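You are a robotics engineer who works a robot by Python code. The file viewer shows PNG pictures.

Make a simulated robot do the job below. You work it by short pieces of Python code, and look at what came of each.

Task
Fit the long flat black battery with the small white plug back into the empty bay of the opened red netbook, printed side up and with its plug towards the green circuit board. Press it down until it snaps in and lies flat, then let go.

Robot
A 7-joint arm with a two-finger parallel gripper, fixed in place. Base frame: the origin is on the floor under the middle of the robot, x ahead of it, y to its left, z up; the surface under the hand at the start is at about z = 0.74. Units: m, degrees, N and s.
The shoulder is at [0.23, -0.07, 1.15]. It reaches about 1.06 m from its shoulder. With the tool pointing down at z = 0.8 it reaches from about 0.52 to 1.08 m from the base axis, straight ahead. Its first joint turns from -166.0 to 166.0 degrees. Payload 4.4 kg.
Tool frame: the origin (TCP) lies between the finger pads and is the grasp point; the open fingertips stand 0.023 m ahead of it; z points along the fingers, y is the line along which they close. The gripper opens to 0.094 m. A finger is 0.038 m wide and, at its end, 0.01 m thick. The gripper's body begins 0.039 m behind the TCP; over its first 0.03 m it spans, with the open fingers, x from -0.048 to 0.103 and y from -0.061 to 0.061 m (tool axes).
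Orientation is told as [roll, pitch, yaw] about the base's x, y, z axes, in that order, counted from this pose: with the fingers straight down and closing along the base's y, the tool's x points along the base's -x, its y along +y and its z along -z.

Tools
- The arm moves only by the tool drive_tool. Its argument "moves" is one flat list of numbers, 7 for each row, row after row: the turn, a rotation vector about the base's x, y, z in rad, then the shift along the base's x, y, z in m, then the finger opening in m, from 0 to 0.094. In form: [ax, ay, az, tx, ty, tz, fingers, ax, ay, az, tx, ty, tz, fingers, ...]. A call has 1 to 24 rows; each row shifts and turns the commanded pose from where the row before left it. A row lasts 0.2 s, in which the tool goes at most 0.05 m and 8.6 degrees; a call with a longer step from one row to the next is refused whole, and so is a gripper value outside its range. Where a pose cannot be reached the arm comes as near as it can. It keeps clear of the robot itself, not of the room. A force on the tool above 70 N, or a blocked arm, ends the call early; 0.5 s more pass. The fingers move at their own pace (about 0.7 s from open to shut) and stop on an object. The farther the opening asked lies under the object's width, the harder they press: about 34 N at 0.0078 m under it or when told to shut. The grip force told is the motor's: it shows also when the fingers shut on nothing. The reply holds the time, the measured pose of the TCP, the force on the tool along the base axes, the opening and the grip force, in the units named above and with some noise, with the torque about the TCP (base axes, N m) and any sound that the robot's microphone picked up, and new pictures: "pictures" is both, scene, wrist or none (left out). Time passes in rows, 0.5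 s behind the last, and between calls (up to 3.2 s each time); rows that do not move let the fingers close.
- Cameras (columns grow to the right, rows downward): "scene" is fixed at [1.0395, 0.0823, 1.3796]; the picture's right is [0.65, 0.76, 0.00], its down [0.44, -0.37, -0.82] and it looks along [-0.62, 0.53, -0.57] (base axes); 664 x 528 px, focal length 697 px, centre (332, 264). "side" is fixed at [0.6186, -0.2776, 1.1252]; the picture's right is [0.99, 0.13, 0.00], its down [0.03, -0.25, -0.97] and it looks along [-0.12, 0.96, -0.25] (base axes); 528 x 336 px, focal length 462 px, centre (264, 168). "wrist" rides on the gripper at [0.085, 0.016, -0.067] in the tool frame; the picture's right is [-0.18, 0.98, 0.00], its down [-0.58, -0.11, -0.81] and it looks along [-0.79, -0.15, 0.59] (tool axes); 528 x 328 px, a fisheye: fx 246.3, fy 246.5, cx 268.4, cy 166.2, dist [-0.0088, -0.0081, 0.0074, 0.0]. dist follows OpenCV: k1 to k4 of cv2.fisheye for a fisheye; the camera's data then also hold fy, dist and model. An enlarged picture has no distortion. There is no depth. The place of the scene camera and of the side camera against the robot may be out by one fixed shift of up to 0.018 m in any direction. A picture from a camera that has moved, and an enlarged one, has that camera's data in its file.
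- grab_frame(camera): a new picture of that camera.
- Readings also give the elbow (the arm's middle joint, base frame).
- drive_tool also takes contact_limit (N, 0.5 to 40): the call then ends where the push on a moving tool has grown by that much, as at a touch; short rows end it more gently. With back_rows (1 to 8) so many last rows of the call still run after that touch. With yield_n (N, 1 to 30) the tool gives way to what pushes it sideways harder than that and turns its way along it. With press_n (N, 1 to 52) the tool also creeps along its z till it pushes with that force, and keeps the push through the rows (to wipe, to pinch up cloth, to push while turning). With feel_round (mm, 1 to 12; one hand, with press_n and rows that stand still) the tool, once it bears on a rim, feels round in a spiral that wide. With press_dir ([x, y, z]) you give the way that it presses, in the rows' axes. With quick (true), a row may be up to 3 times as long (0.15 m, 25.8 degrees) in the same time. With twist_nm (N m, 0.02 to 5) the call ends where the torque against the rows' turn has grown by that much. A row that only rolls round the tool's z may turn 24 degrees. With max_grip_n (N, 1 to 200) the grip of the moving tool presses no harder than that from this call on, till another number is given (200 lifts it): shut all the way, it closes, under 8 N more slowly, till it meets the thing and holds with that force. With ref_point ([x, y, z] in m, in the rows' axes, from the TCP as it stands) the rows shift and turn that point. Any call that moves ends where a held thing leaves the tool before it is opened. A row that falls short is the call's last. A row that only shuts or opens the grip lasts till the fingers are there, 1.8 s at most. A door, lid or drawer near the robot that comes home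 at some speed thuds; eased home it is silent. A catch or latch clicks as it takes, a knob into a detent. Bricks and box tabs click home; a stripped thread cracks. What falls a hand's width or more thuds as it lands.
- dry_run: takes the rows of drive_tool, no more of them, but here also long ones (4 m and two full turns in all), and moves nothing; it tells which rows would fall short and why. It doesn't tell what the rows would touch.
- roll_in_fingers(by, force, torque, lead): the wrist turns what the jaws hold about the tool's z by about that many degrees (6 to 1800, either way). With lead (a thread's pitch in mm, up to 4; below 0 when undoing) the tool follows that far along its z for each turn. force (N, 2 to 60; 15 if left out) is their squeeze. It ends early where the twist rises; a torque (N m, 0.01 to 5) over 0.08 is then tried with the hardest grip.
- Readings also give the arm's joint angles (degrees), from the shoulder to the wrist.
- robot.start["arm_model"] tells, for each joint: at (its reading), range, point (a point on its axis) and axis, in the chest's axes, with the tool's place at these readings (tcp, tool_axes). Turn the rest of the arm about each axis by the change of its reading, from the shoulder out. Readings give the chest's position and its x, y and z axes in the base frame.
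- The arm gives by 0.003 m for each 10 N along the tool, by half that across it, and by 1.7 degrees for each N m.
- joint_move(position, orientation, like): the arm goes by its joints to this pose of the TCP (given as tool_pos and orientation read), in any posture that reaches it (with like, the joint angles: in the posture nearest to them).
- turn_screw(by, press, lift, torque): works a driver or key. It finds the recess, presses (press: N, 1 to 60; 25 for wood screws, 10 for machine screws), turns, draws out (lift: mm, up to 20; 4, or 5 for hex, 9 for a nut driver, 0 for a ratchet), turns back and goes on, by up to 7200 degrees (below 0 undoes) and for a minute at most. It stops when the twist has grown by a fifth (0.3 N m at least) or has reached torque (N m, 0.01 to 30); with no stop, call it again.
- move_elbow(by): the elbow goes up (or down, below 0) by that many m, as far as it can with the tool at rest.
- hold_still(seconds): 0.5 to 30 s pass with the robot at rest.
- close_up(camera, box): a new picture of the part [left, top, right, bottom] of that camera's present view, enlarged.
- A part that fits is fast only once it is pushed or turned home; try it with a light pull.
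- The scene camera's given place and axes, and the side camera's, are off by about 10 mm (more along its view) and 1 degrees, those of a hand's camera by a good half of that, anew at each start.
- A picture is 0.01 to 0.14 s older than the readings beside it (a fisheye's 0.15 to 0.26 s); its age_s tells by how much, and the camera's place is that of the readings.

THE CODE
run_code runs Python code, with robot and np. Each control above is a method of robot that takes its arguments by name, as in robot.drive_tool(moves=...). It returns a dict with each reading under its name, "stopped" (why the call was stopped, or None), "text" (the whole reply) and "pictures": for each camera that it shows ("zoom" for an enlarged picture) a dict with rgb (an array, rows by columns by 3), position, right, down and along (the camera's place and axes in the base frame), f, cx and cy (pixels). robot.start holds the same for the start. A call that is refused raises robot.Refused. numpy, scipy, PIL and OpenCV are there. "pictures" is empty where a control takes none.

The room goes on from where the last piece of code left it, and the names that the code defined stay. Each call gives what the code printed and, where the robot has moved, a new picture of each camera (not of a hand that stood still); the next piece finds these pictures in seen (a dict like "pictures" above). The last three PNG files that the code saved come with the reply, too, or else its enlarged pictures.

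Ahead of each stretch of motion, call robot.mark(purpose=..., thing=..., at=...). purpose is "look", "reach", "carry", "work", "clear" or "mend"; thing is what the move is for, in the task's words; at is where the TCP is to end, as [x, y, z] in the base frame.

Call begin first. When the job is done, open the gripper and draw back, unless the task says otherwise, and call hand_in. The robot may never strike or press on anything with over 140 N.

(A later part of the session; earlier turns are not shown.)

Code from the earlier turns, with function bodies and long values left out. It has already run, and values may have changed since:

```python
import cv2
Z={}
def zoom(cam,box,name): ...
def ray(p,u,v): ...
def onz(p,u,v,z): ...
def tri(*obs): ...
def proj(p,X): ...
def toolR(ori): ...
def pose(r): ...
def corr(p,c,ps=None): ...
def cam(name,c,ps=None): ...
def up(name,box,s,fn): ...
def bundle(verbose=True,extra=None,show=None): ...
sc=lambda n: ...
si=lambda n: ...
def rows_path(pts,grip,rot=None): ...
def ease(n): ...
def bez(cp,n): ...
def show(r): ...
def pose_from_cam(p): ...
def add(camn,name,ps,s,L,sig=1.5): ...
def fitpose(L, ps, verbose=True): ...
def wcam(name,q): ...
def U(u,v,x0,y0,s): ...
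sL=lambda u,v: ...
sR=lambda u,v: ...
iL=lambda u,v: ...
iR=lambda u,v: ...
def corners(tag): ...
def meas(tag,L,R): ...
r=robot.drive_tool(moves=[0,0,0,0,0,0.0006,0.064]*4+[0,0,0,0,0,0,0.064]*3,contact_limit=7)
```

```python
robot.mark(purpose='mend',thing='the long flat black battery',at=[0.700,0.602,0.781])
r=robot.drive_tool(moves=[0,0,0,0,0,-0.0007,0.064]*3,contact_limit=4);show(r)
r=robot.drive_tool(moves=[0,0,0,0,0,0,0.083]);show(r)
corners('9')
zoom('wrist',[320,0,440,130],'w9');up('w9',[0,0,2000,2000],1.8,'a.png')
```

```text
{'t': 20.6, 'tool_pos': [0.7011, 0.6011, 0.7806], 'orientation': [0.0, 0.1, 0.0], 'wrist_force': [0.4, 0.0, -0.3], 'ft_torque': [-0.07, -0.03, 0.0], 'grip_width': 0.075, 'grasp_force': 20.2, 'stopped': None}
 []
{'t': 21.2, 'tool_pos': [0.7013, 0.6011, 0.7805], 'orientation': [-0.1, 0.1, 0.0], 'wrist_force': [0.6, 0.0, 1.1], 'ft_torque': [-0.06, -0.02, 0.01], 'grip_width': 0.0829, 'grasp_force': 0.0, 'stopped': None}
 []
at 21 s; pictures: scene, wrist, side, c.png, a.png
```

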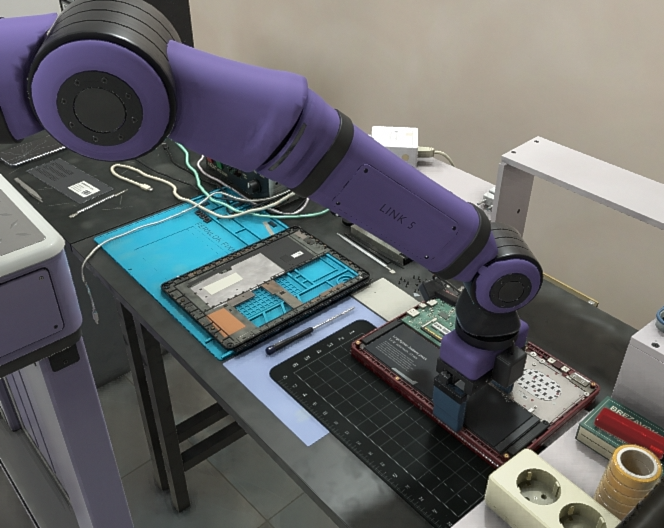

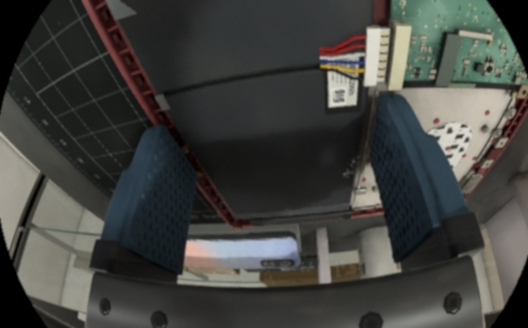

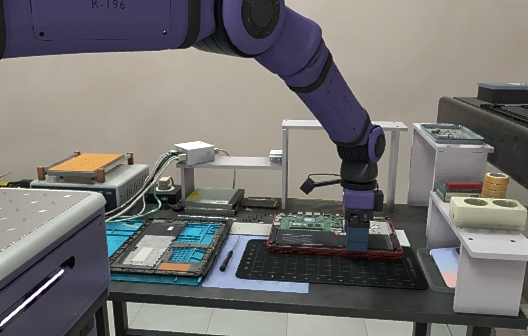

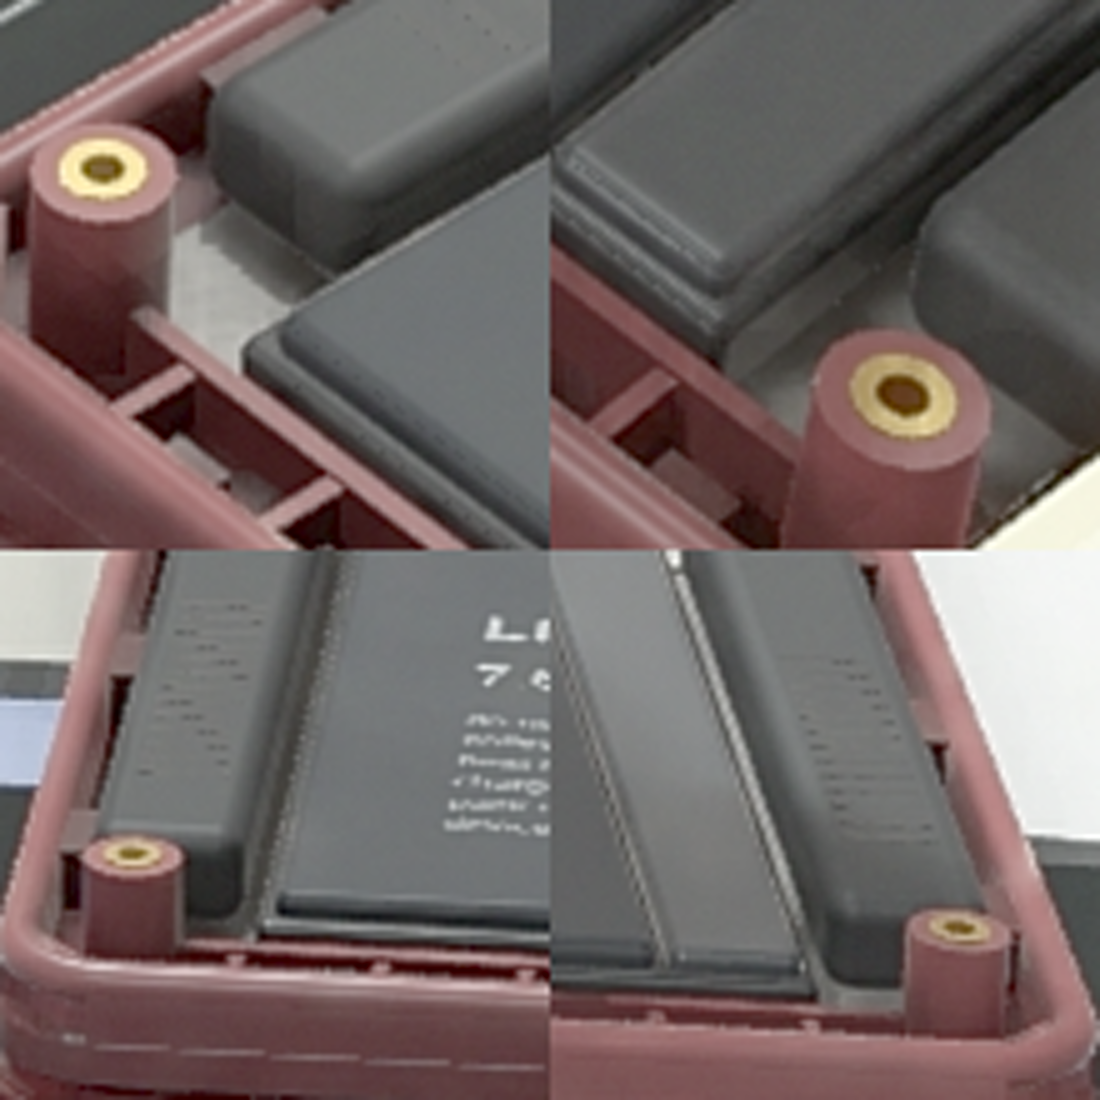

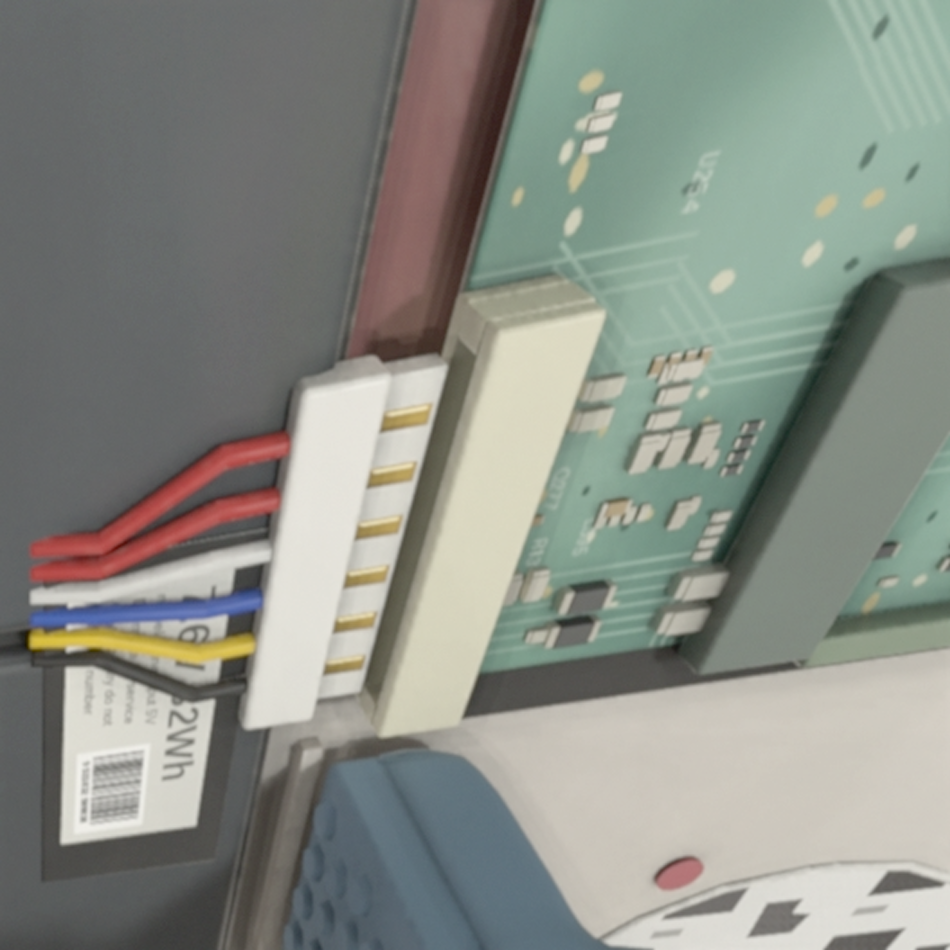

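```python
meas('9',(245,350,260,926),(722,338,812,992))
robot.mark(purpose='reach',thing='the long flat black battery',at=[0.658,0.597,0.787])
cur=np.array([0.7012,0.6011,0.7805])
pts=[cur,[0.7012,0.6011,0.786],[0.7008,0.6010,0.796],[0.697,0.6005,0.803],[0.687,0.5995,0.806],[0.674,0.598,0.806],[0.663,0.5973,0.803],[0.6585,0.597,0.797],[0.658,0.597,0.791],[0.658,0.597,0.7875]]
g=[0.083,0.083,0.075,0.055,0.035,0.02,0.015,0.015,0.015]
r=robot.drive_tool(moves=rows_path(pts,np.array(g)),max_grip_n=200);show(r)
assert r['grip_width']<0.02 and not r['stopped']
robot.mark(purpose='work',thing='the long flat black battery',at=[0.658,0.597,0.783])
r=robot.drive_tool(moves=[0,0,0,0,0,-0.0012,0.015]*10,contact_limit=15);show(r);print(r['text'])
corners('10')
```

```text
(array([0.5443, 0.5633, 0.7585]), [0.0002, 0.0002]) (array([0.7712, 0.5638, 0.7582]), [0.0001, 0.0001])
{'t': 23.3, 'tool_pos': [0.6583, 0.5968, 0.7887], 'orientation': [0.1, 0.0, 0.0], 'wrist_force': [-0.5, 0.1, 0.5], 'ft_torque': [0.03, 0.0, 0.01], 'grip_width': 0.0147, 'grasp_force': 0.1, 'stopped': None}
 []
{'t': 25.9, 'tool_pos': [0.6599, 0.5976, 0.7838], 'orientation': [0.1, 0.0, 0.0], 'wrist_force': [1.1, 0.0, 1.7], 'ft_torque': [-0.04, -0.03, -0.01], 'grip_width': 0.0147, 'grasp_force': 0.0, 'stopped': "stopped in row 10: the force on the tool changed by as much as was asked; the commanded pose now lies on the row's line, as far along as the tool got"}
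55.2, 76.8, 4.8, 56.9, -6.5, 46.5, 60.8]
elbow: [0.4912, 0.3118, 1.2161]
joints allow a turn about the tool's z of: [130.0, -260.0]
chest position: [0.2309, 0.0008, 1.1494]
chest axes: [[1.0, 0.0, -0.0013], [0.0, 1.0, -0.0009], [0.0013, 0.0009, 1.0]]
stopped in row 10: the force on the tool changed by as much as was asked; the commanded pose now lies on the row's line, as far along as the tool got []
t: 25.9
tool_pos: [0.6599, 0.5976, 0.7838]
orientation: [0.1, 0.0, 0.0]
wrist_force: [1.1, 0.0, 1.7]
ft_torque: [-0.04, -0.03, -0.01]
grip_width: 0.0147
grasp_force: 0.0
joint angles: [-55.2, 76.8, 4.8, 56.9, -6.5, 46.5, 60.8]
elbow: [0.4912, 0.3118, 1.2161]
joints allow a turn about the tool's z of: [130.0, -260.0]
chest position: [0.2309, 0.0008, 1.1494]
chest axes: [[1.0, 0.0, -0.0013], [0.0, 1.0, -0.0009], [0.0013, 0.0009, 1.0]]
stopped in row 10: the force on the tool changed by as much as was asked; the commanded pose now lies on the row's line, as far along as the tool got
at 26 s; pictures: scene, wrist, side, c.png
```

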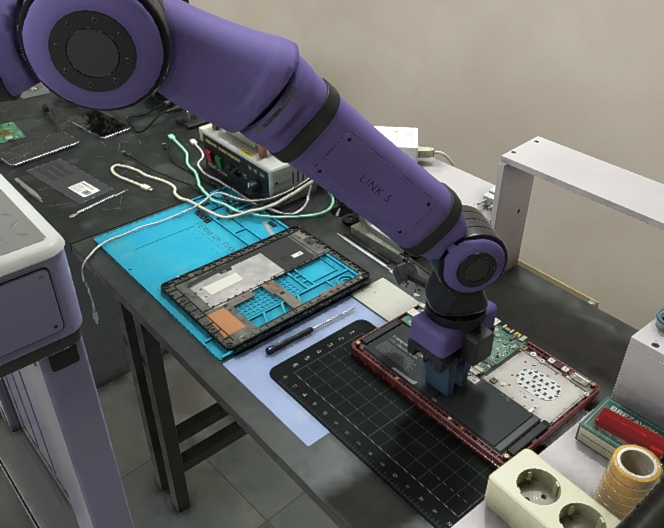

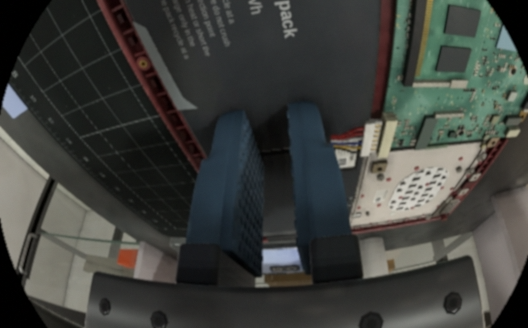

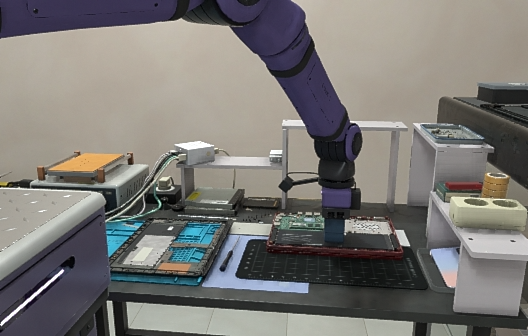

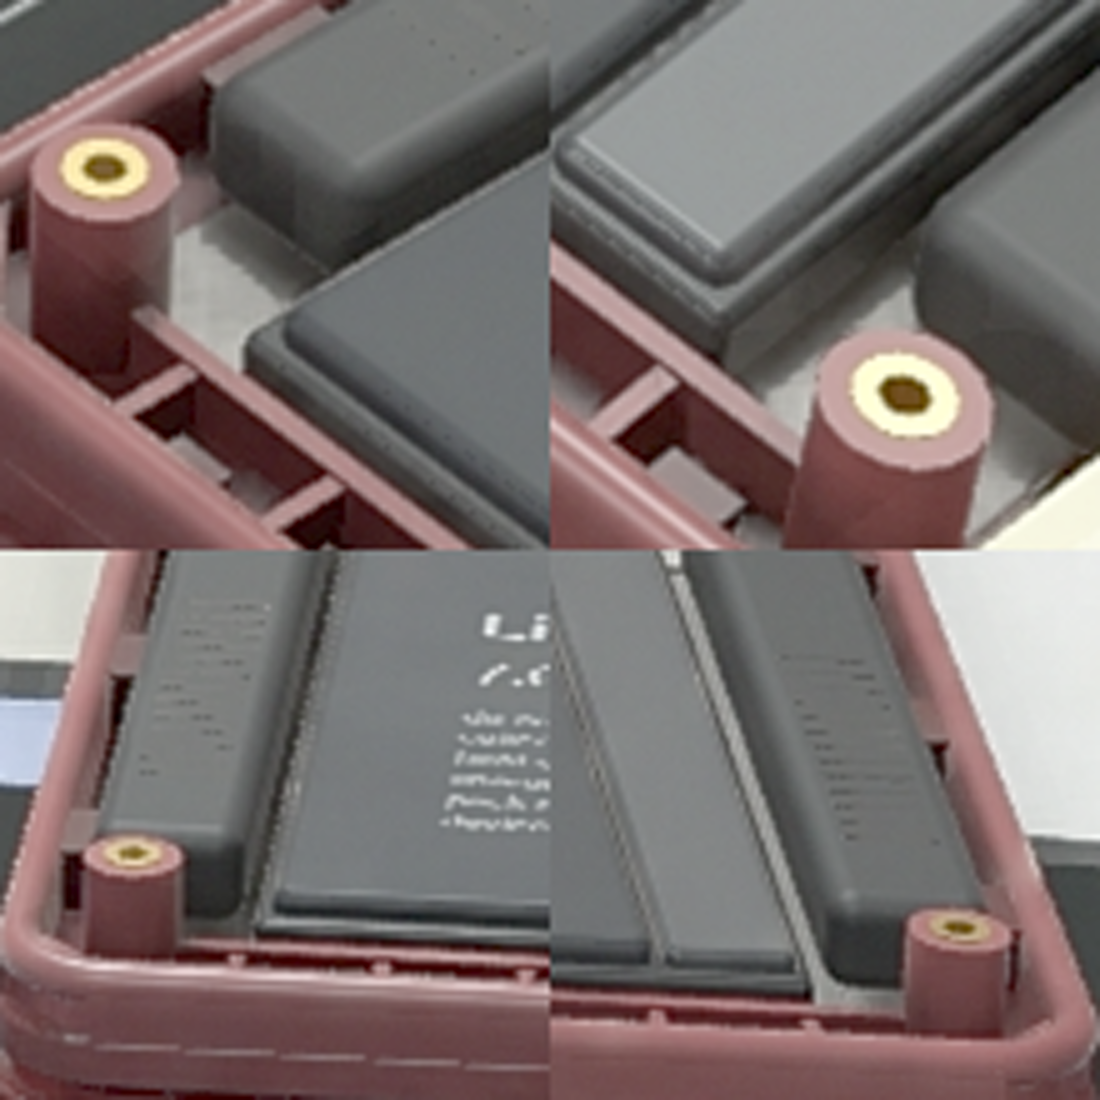

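```python
r=robot.drive_tool(moves=[0,0,0,0,0,0,0.015]*6,press_n=35);print(r['text'])
corners('11')
```

```text
t: 27.3
tool_pos: [0.6601, 0.5979, 0.7835]
orientation: [0.1, 0.0, -0.1]
wrist_force: [-4.1, -6.4, 35.4]
mean force: [-3.03, -4.93, 26.38]
ft_torque: [-0.18, 0.09, -0.02]
grip_width: 0.0147
grasp_force: 0.1
joint angles: [-55.2, 77.1, 4.8, 56.3, -6.4, 46.7, 60.7]
elbow: [0.4913, 0.3127, 1.2125]
joints allow a turn about the tool's z of: [130.0, -260.0]
chest position: [0.2302, 0.0005, 1.1499]
chest axes: [[1.0, 0.0, -0.0004], [0.0, 1.0, 0.0001], [0.0004, -0.0001, 1.0]]
at 27 s; pictures: scene, wrist, side, c.png
```

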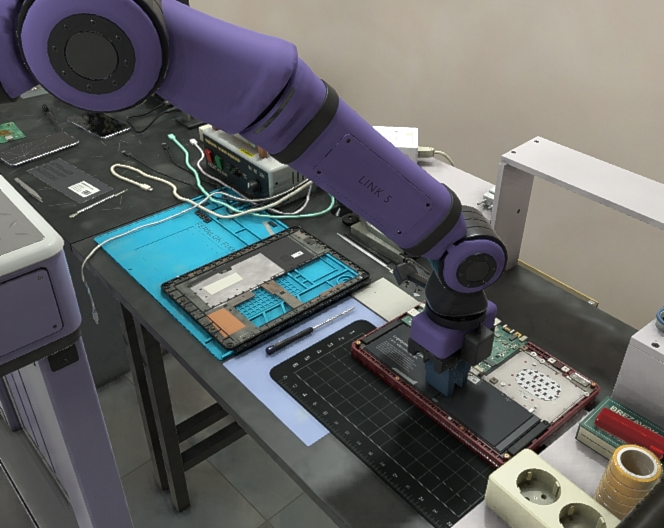

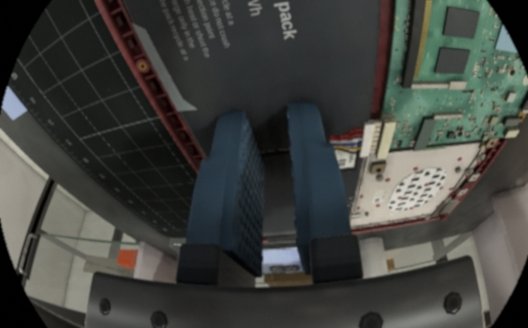

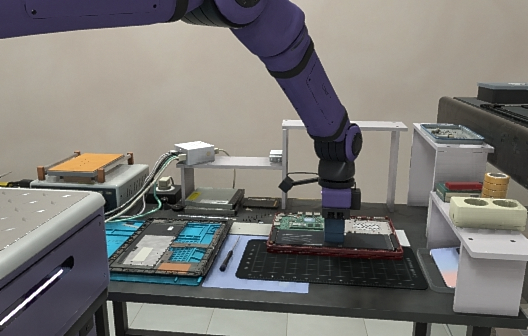

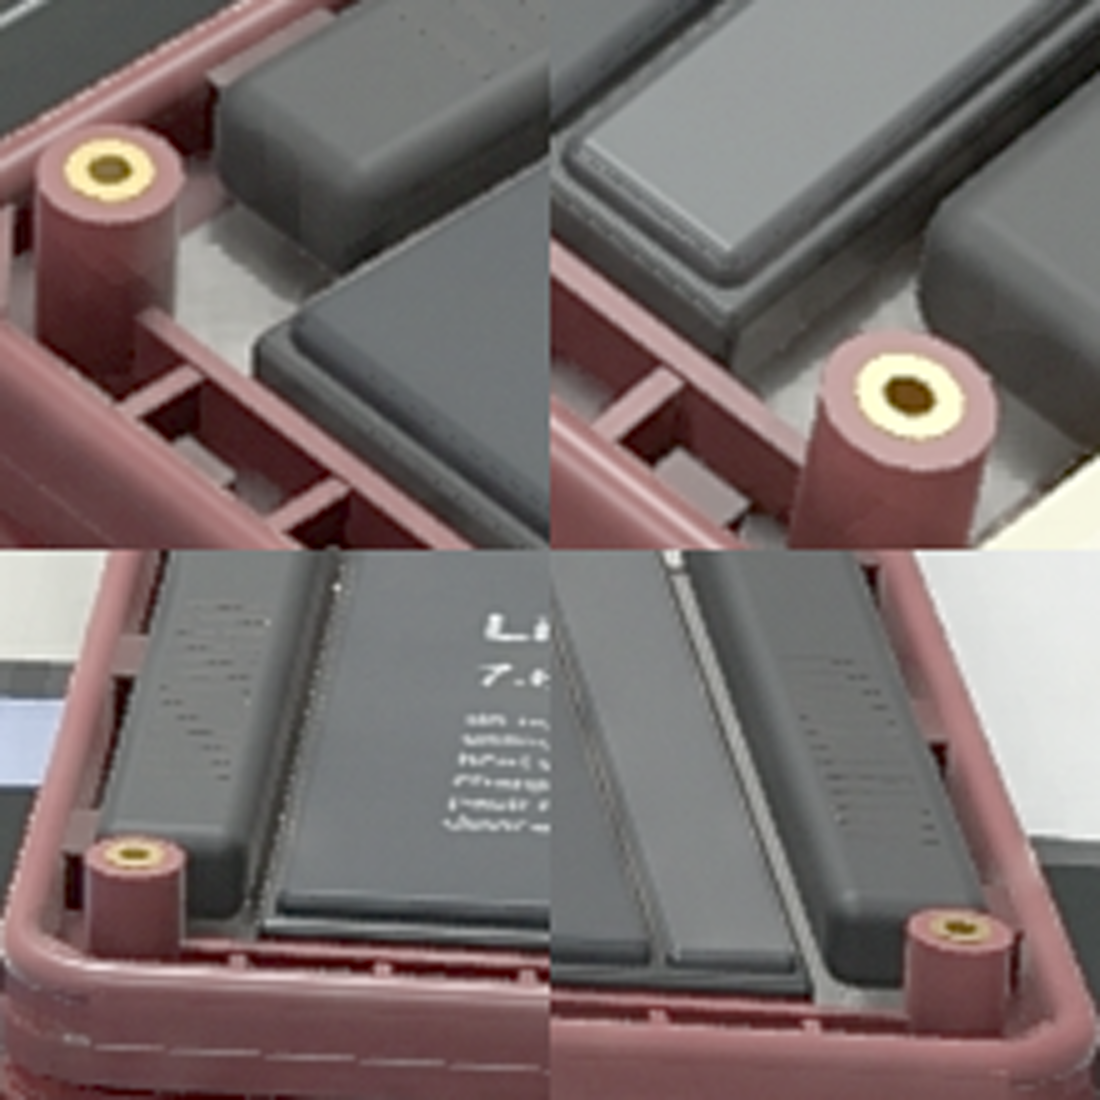

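```python
robot.mark(purpose='mend',thing='the long flat black battery',at=[0.7005,0.6015,0.781])
d=np.array([[0,0,0],[0,0,0.007],[0,0,0.017],[0.003,0.0003,0.026],[0.012,0.001,0.031],[0.025,0.0025,0.032],[0.036,0.004,0.031],[0.041,0.0045,0.028],[0.042,0.0046,0.025]])
g=np.array([0.015,0.015,0.03,0.055,0.075,0.087,0.087,0.087])
r=robot.drive_tool(moves=rows_path(d,g)+[0,0,0,0,0,0,0.087]);print(r['text'])
zoom('wrist',[130,0,430,240],'w12');up('w12',[0,0,2000,2000],2,'a.png');print(pose_from_cam(Z['w12'])[0])
```

```text
t: 29.4
tool_pos: [0.7005, 0.6049, 0.792]
orientation: [-0.2, 0.2, 0.0]
wrist_force: [0.0, 0.6, -0.2]
ft_torque: [-0.02, 0.04, 0.0]
grip_width: 0.0866
grasp_force: 0.2
joint angles: [-53.2, 80.3, 5.0, 47.1, -6.2, 53.0, 57.8]
elbow: [0.5063, 0.3047, 1.1896]
joints allow a turn about the tool's z of: [130.0, -250.0]
chest position: [0.2322, 0.0012, 1.1489]
chest axes: [[1.0, 0.0, -0.0014], [0.0, 1.0, -0.0009], [0.0014, 0.0009, 1.0]]
[0.7027 0.6033 0.7913]
at 29 s; pictures: scene, wrist, side, a.png
```

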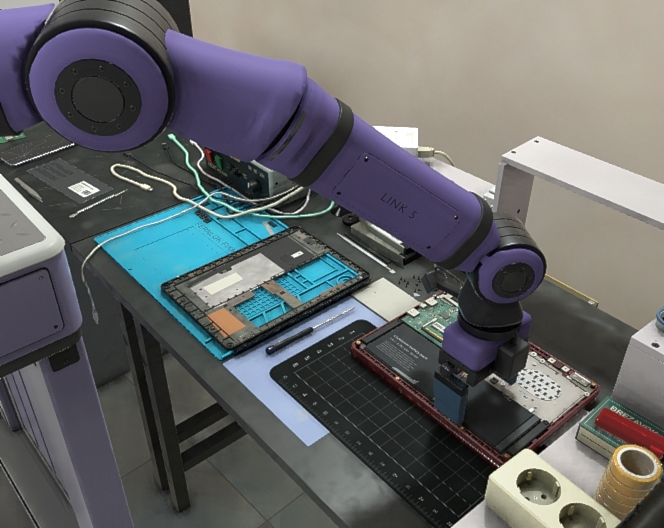

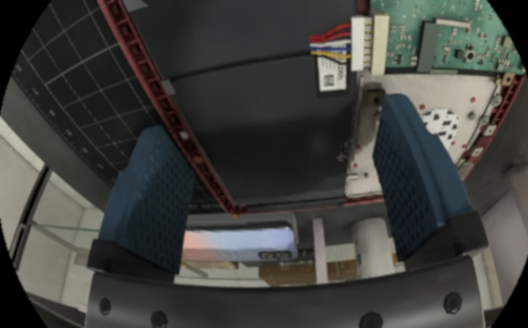

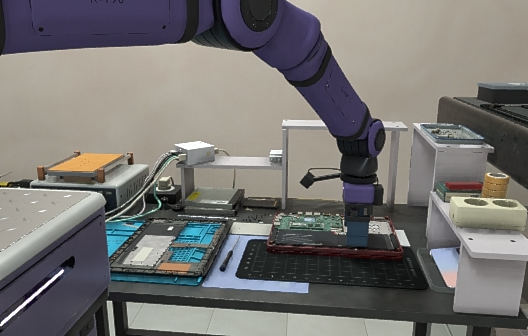

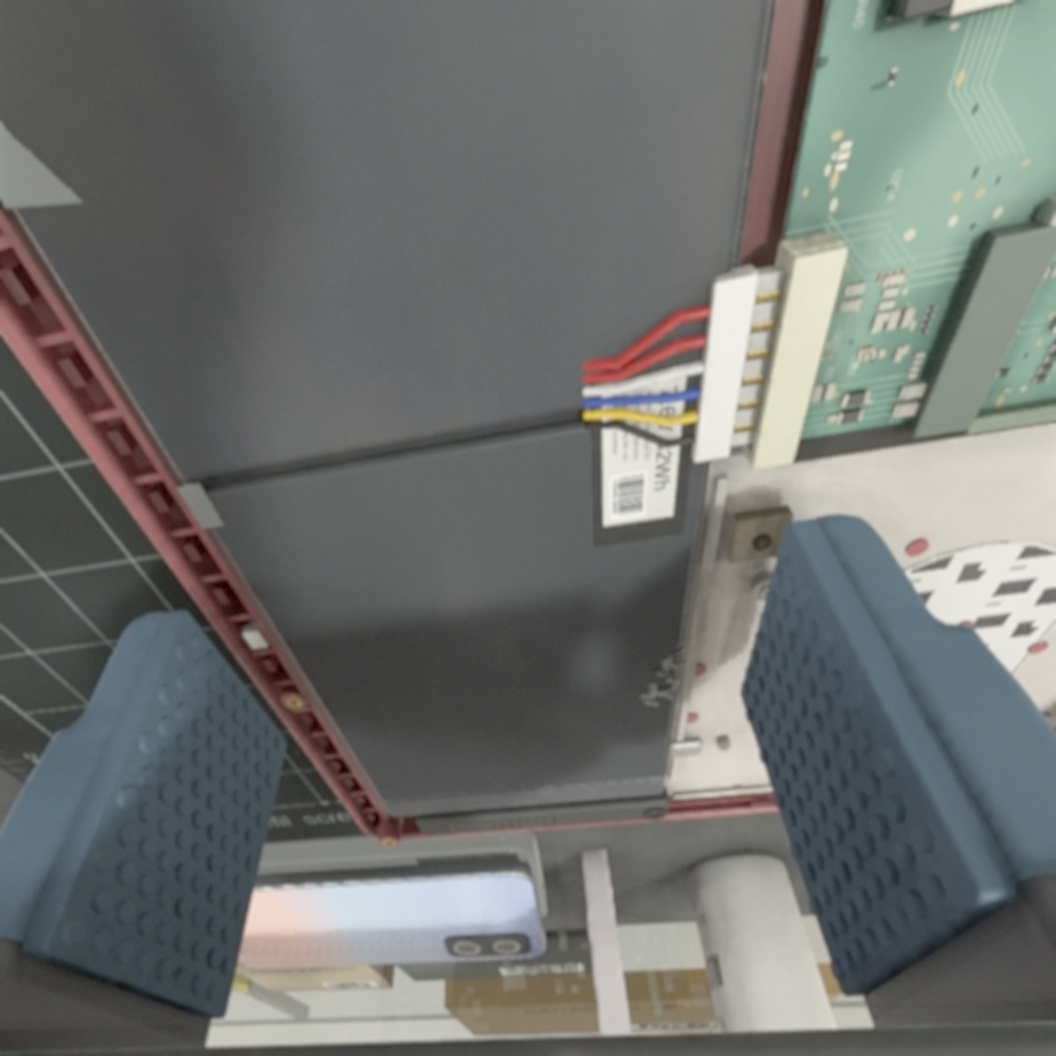

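```python
corners('12')
zoom('wrist',[320,0,440,130],'w12b');up('w12b',[0,0,2000,2000],1.8,'a.png')
def match(a,b,box,m=25):
    A=cv2.cvtColor(Z[a]['rgb'],cv2.COLOR_RGB2GRAY).astype(np.float32);B=cv2.cvtColor(Z[b]['rgb'],cv2.COLOR_RGB2GRAY).astype(np.float32)
    x0,y0,x1,y1=box;t=A[y0:y1,x0:x1];X0,Y0=max(x0-m,0),max(y0-m,0);S=B[Y0:y1+m,X0:x1+m]
    R=cv2.matchTemplate(S,t,cv2.TM_CCOEFF_NORMED);j,i=np.unravel_index(R.argmax(),R.shape)
    f=lambda a,b,c:0.5*(a-c)/(a-2*b+c)
    return np.array([i+f(*R[j,i-1:i+2])+X0-x0,j+f(*R[j-1:j+2,i])+Y0-y0]),R.max()
for t in('8','9','10','11','12'):
    print(t,'text sc',match('sc_L7','sc_L'+t,[290,200,400,290])[0]-match('sc_L7','sc_L'+t,[400,50,480,110])[0],'text si',match('si_L7','si_L'+t,[130,165,230,215])[0]-match('si_L7','si_L'+t,[80,65,135,125])[0])
```

```text
8 text sc [ 1.0631 -4.3063] text si [ 1.2008 -4.1055]
9 text sc [-2.5654  3.9133] text si [0.0404 2.4804]
10 text sc [-2.5101  2.8169] text si [-0.645   2.0307]
11 text sc [-1.9639  2.7714] text si [-0.4829  2.1077]
12 text sc [-0.0513  0.9053] text si [-0.7555  0.885 ]
at 29 s; pictures: c.png, a.png
```

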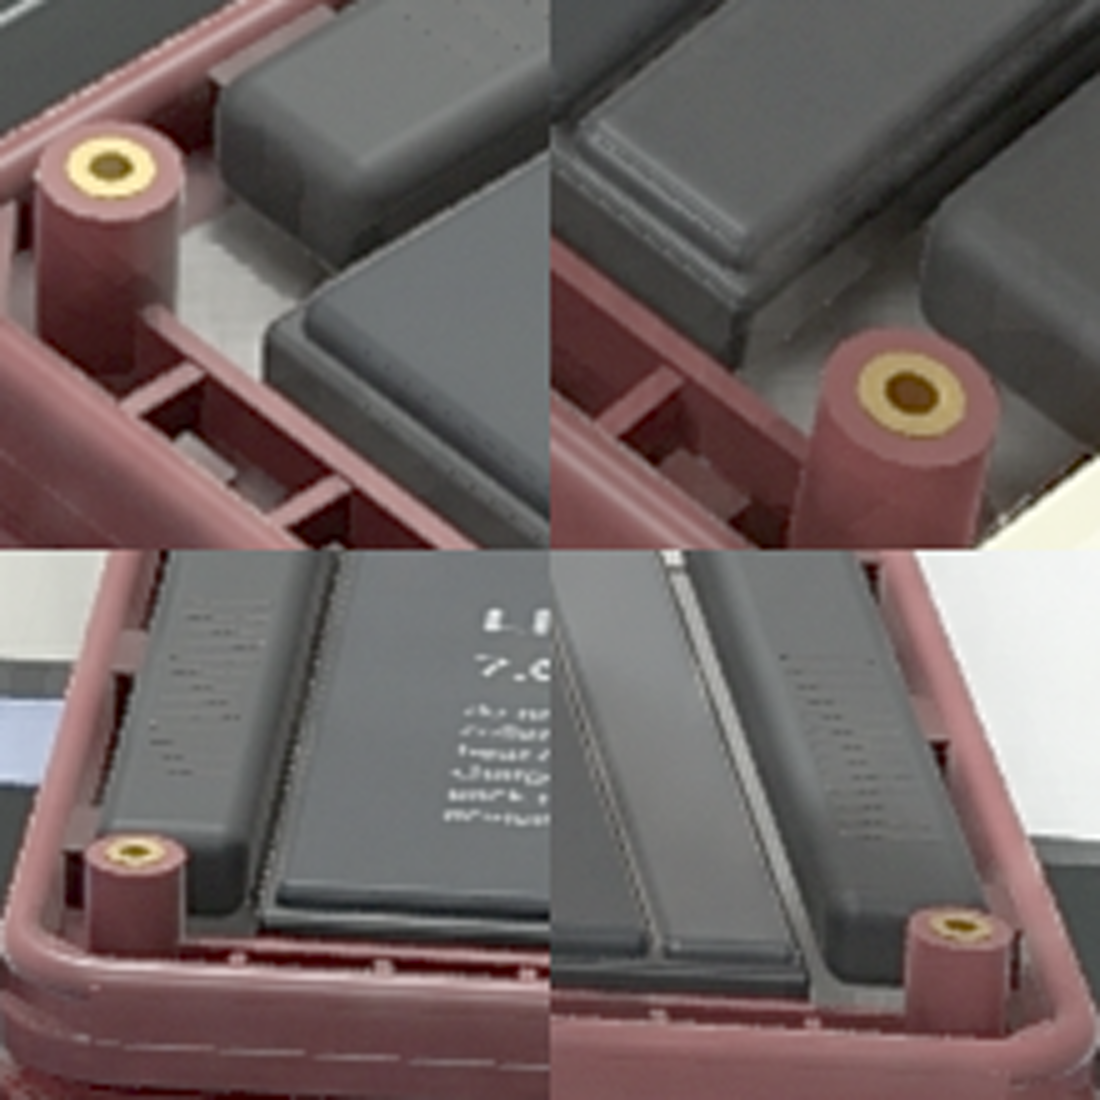

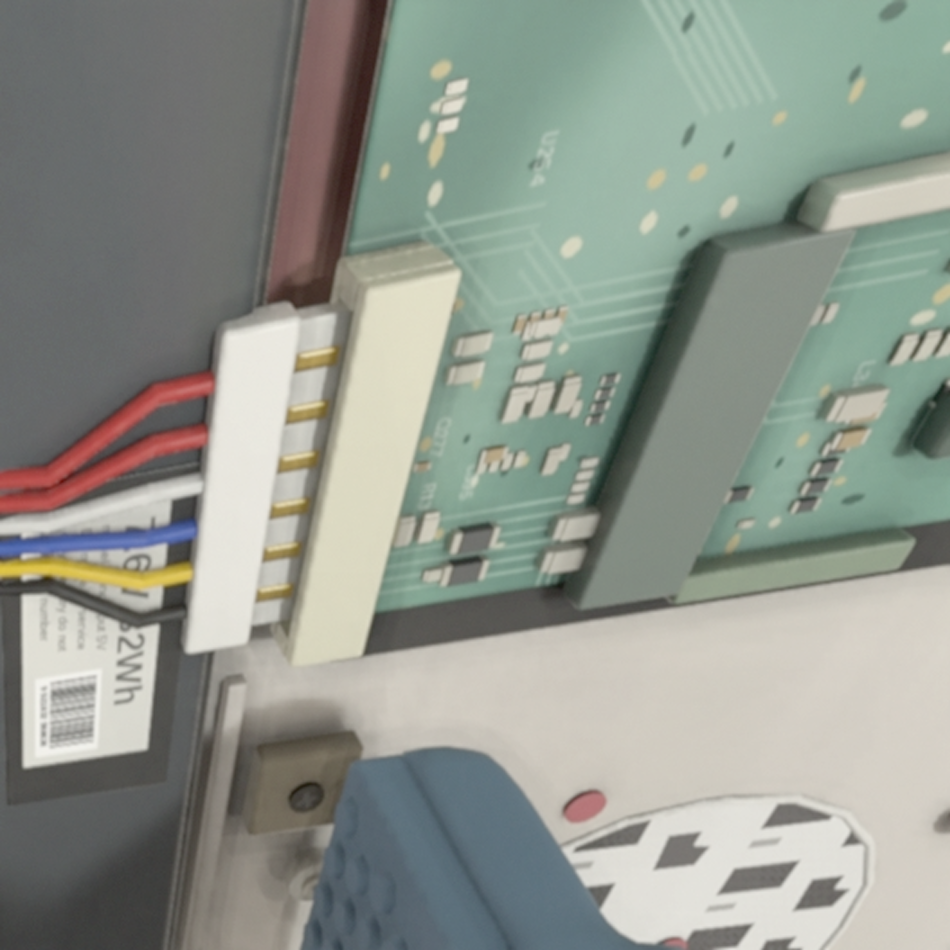

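```python
r=robot.drive_tool(moves=rows_path(bez([[0,0,0],[0,-0.0015,-0.004],[0,-0.0015,-0.0085]],3),0.085)+[0,0,0,0,0,-0.0006,0.085]*9,contact_limit=2.0);show(r)
assert r['tool_pos'][2]<0.7825
r=robot.drive_tool(moves=[0,0,0,0,0,0,0.064]*3,max_grip_n=22);show(r)
corners('13');zoom('wrist',[150,0,420,230],'w13');up('w13',[0,0,2000,2000],2,'a.png')
```

```text
{'t': 31.8, 'tool_pos': [0.6997, 0.6016, 0.7818], 'orientation': [0.0, 0.1, 0.0], 'wrist_force': [-0.4, 0.0, -0.1], 'ft_torque': [-0.02, 0.01, 0.02], 'grip_width': 0.085, 'grasp_force': 0.0, 'stopped': "stopped in row 10: the force on the tool changed by as much as was asked; the commanded pose now lies on the row's line, as far along as the tool got"}
53.1, 81.0, 4.9, 47.2, -6.2, 51.9, 57.8]
elbow: [0.5086, 0.3094, 1.1838]
joints allow a turn about the tool's z of: [130.0, -250.0]
chest position: [0.2322, 0.0012, 1.1489]
chest axes: [[1.0, 0.0, -0.0014], [0.0, 1.0, -0.0009], [0.0014, 0.0009, 1.0]]
stopped in row 10: the force on the tool changed by as much as was asked; the commanded pose now lies on the row's line, as far along as the tool got []
{'t': 33.2, 'tool_pos': [0.6987, 0.6005, 0.7834], 'orientation': [-0.1, 0.1, 0.0], 'wrist_force': [0.9, -4.1, 1.9], 'ft_torque': [-0.01, -0.04, 0.03], 'grip_width': 0.0644, 'grasp_force': 2.7, 'stopped': None}
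 []
at 33 s; pictures: scene, wrist, side, c.png, a.png
```

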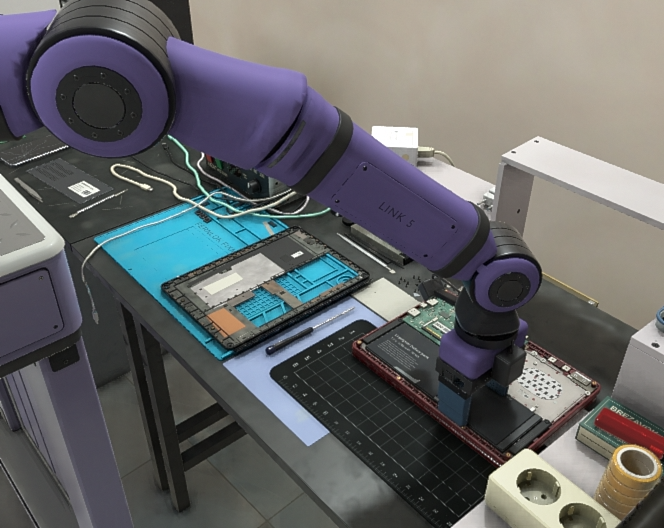

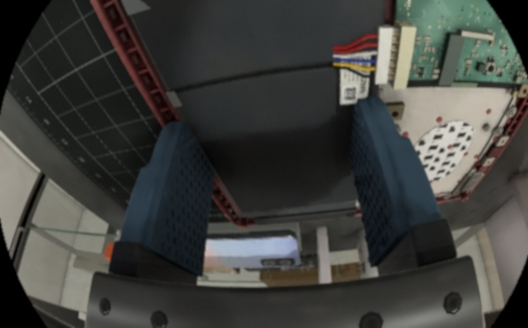

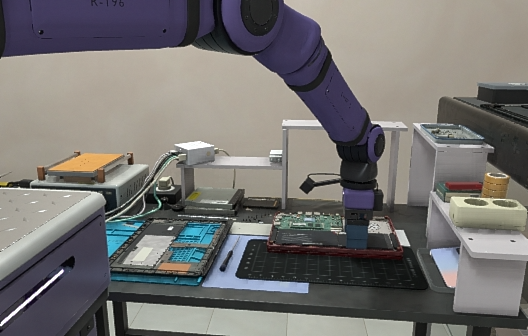

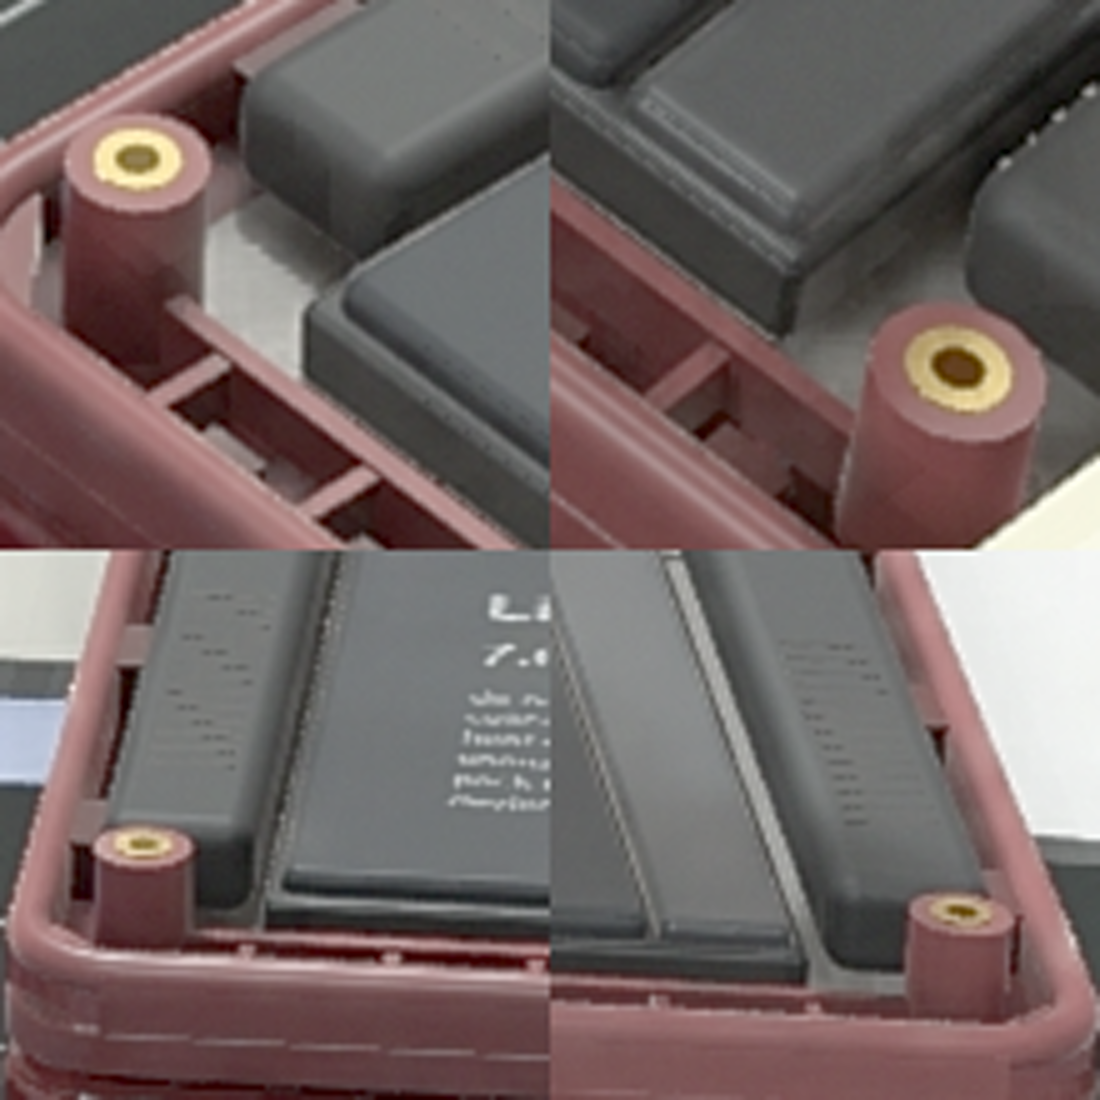

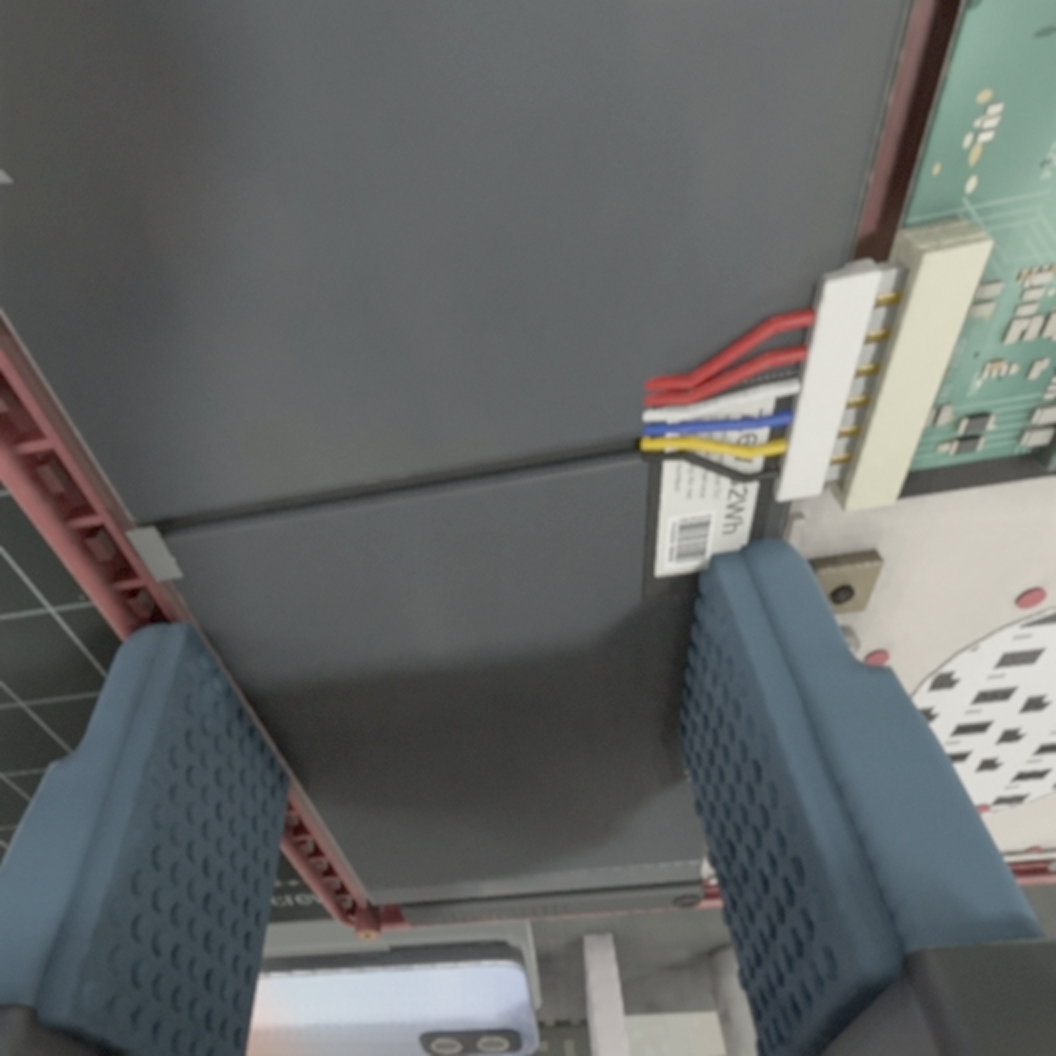

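```python
meas('13',(138,158,144,843),(958,367,962,911))
meas('13',(306,312,270,900),(800,268,803,962))
zoom('scene',[425,370,525,450],'sc13g');zoom('side',[315,205,403,261],'si13g')
up('sc13g',[0,0,2000,2000],1.5,'a.png');up('si13g',[0,0,2000,2000],2,'b.png')
```

```text
(array([0.5364, 0.564 , 0.7638]), [0.0001, 0.0001]) (array([0.7802, 0.565 , 0.7638]), [0.0, 0.0])
(array([0.5446, 0.5667, 0.7589]), [0.0002, 0.0002]) (array([0.7712, 0.5684, 0.7582]), [0.0, 0.0])
at 33 s; pictures: a.png, b.png
```

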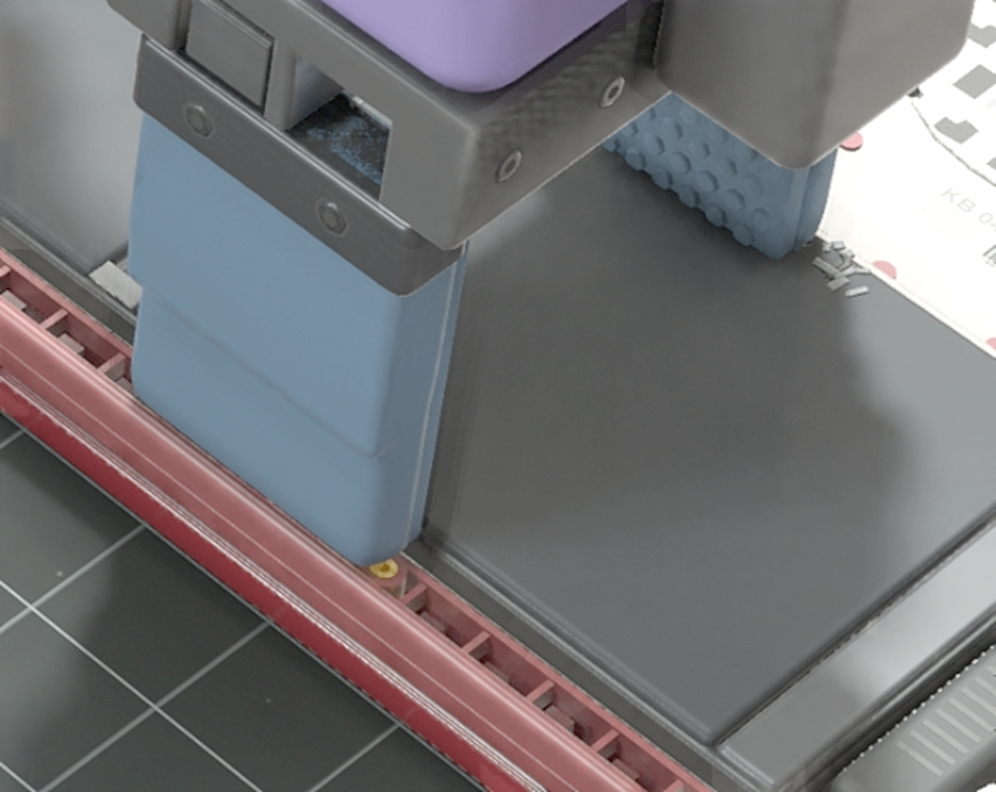

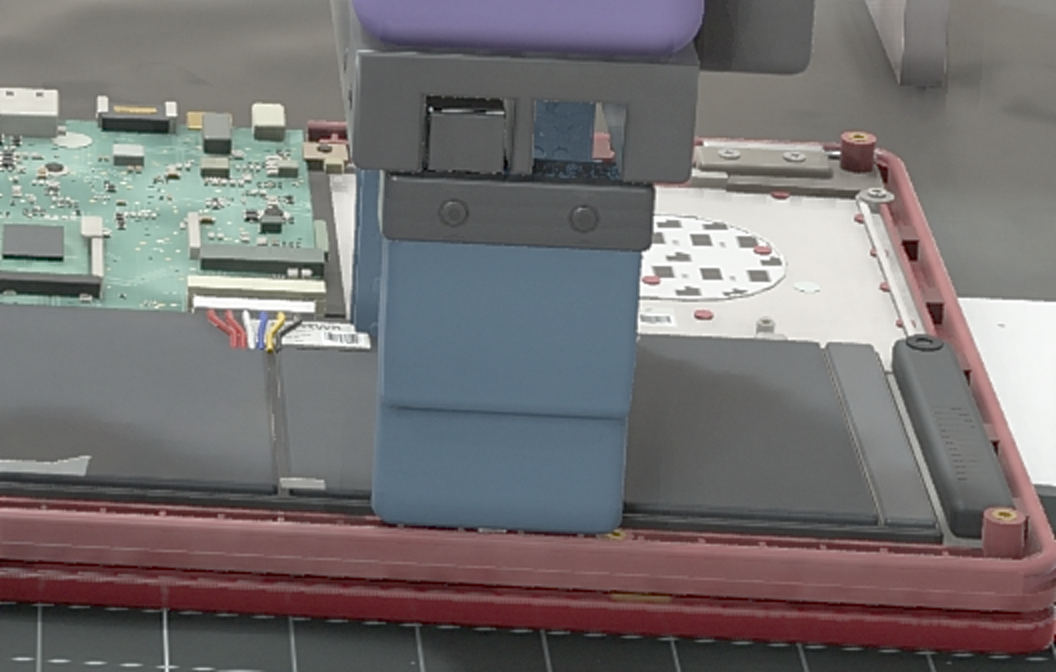

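```python
rx=np.radians(-0.6);rz=np.radians(0.25)
mv=[0,0,0,0,0,0.002,0.083, rx/2,0,rz/2,0.0005,0.002,0.001,0.083, rx/2,0,rz/2,0.0005,0.0025,-0.001,0.083, 0,0,0,0,0,-0.002,0.083]
r=robot.drive_tool(moves=mv);show(r)
r=robot.drive_tool(moves=[0,0,0,0,0,0,0.083]*6,press_n=4);print(r['text'])
zoom('scene',[425,370,525,450],'sc14g');zoom('wrist',[150,0,420,230],'w14')
up('sc14g',[0,0,2000,2000],1.5,'a.png');up('w14',[0,0,2000,2000],2,'b.png');print(pose_from_cam(Z['w14'])[0])
```

```text
{'t': 34.3, 'tool_pos': [0.6998, 0.6045, 0.7798], 'orientation': [-0.6, -0.2, -0.1], 'wrist_force': [-0.4, -0.3, -0.2], 'ft_torque': [0.03, -0.05, 0.01], 'grip_width': 0.0832, 'grasp_force': 0.1, 'stopped': None}
 []
t: 35.7
tool_pos: [0.7008, 0.6044, 0.7798]
orientation: [-0.9, 0.0, 0.0]
wrist_force: [0.0, 0.2, 2.6]
mean force: [-0.41, 0.28, 3.18]
ft_torque: [-0.14, 0.11, 0.0]
grip_width: 0.0832
grasp_force: 0.2
joint angles: [-53.6, 82.0, 4.6, 45.0, -6.3, 53.7, 58.0]
elbow: [0.5041, 0.3112, 1.1744]
joints allow a turn about the tool's z of: [130.0, -250.0]
chest position: [0.2321, 0.0011, 1.1489]
chest axes: [[1.0, 0.0, -0.0013], [0.0, 1.0, -0.0009], [0.0013, 0.0009, 1.0]]
[0.7017 0.6044 0.7804]
at 36 s; pictures: scene, wrist, side, a.png, b.png
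```

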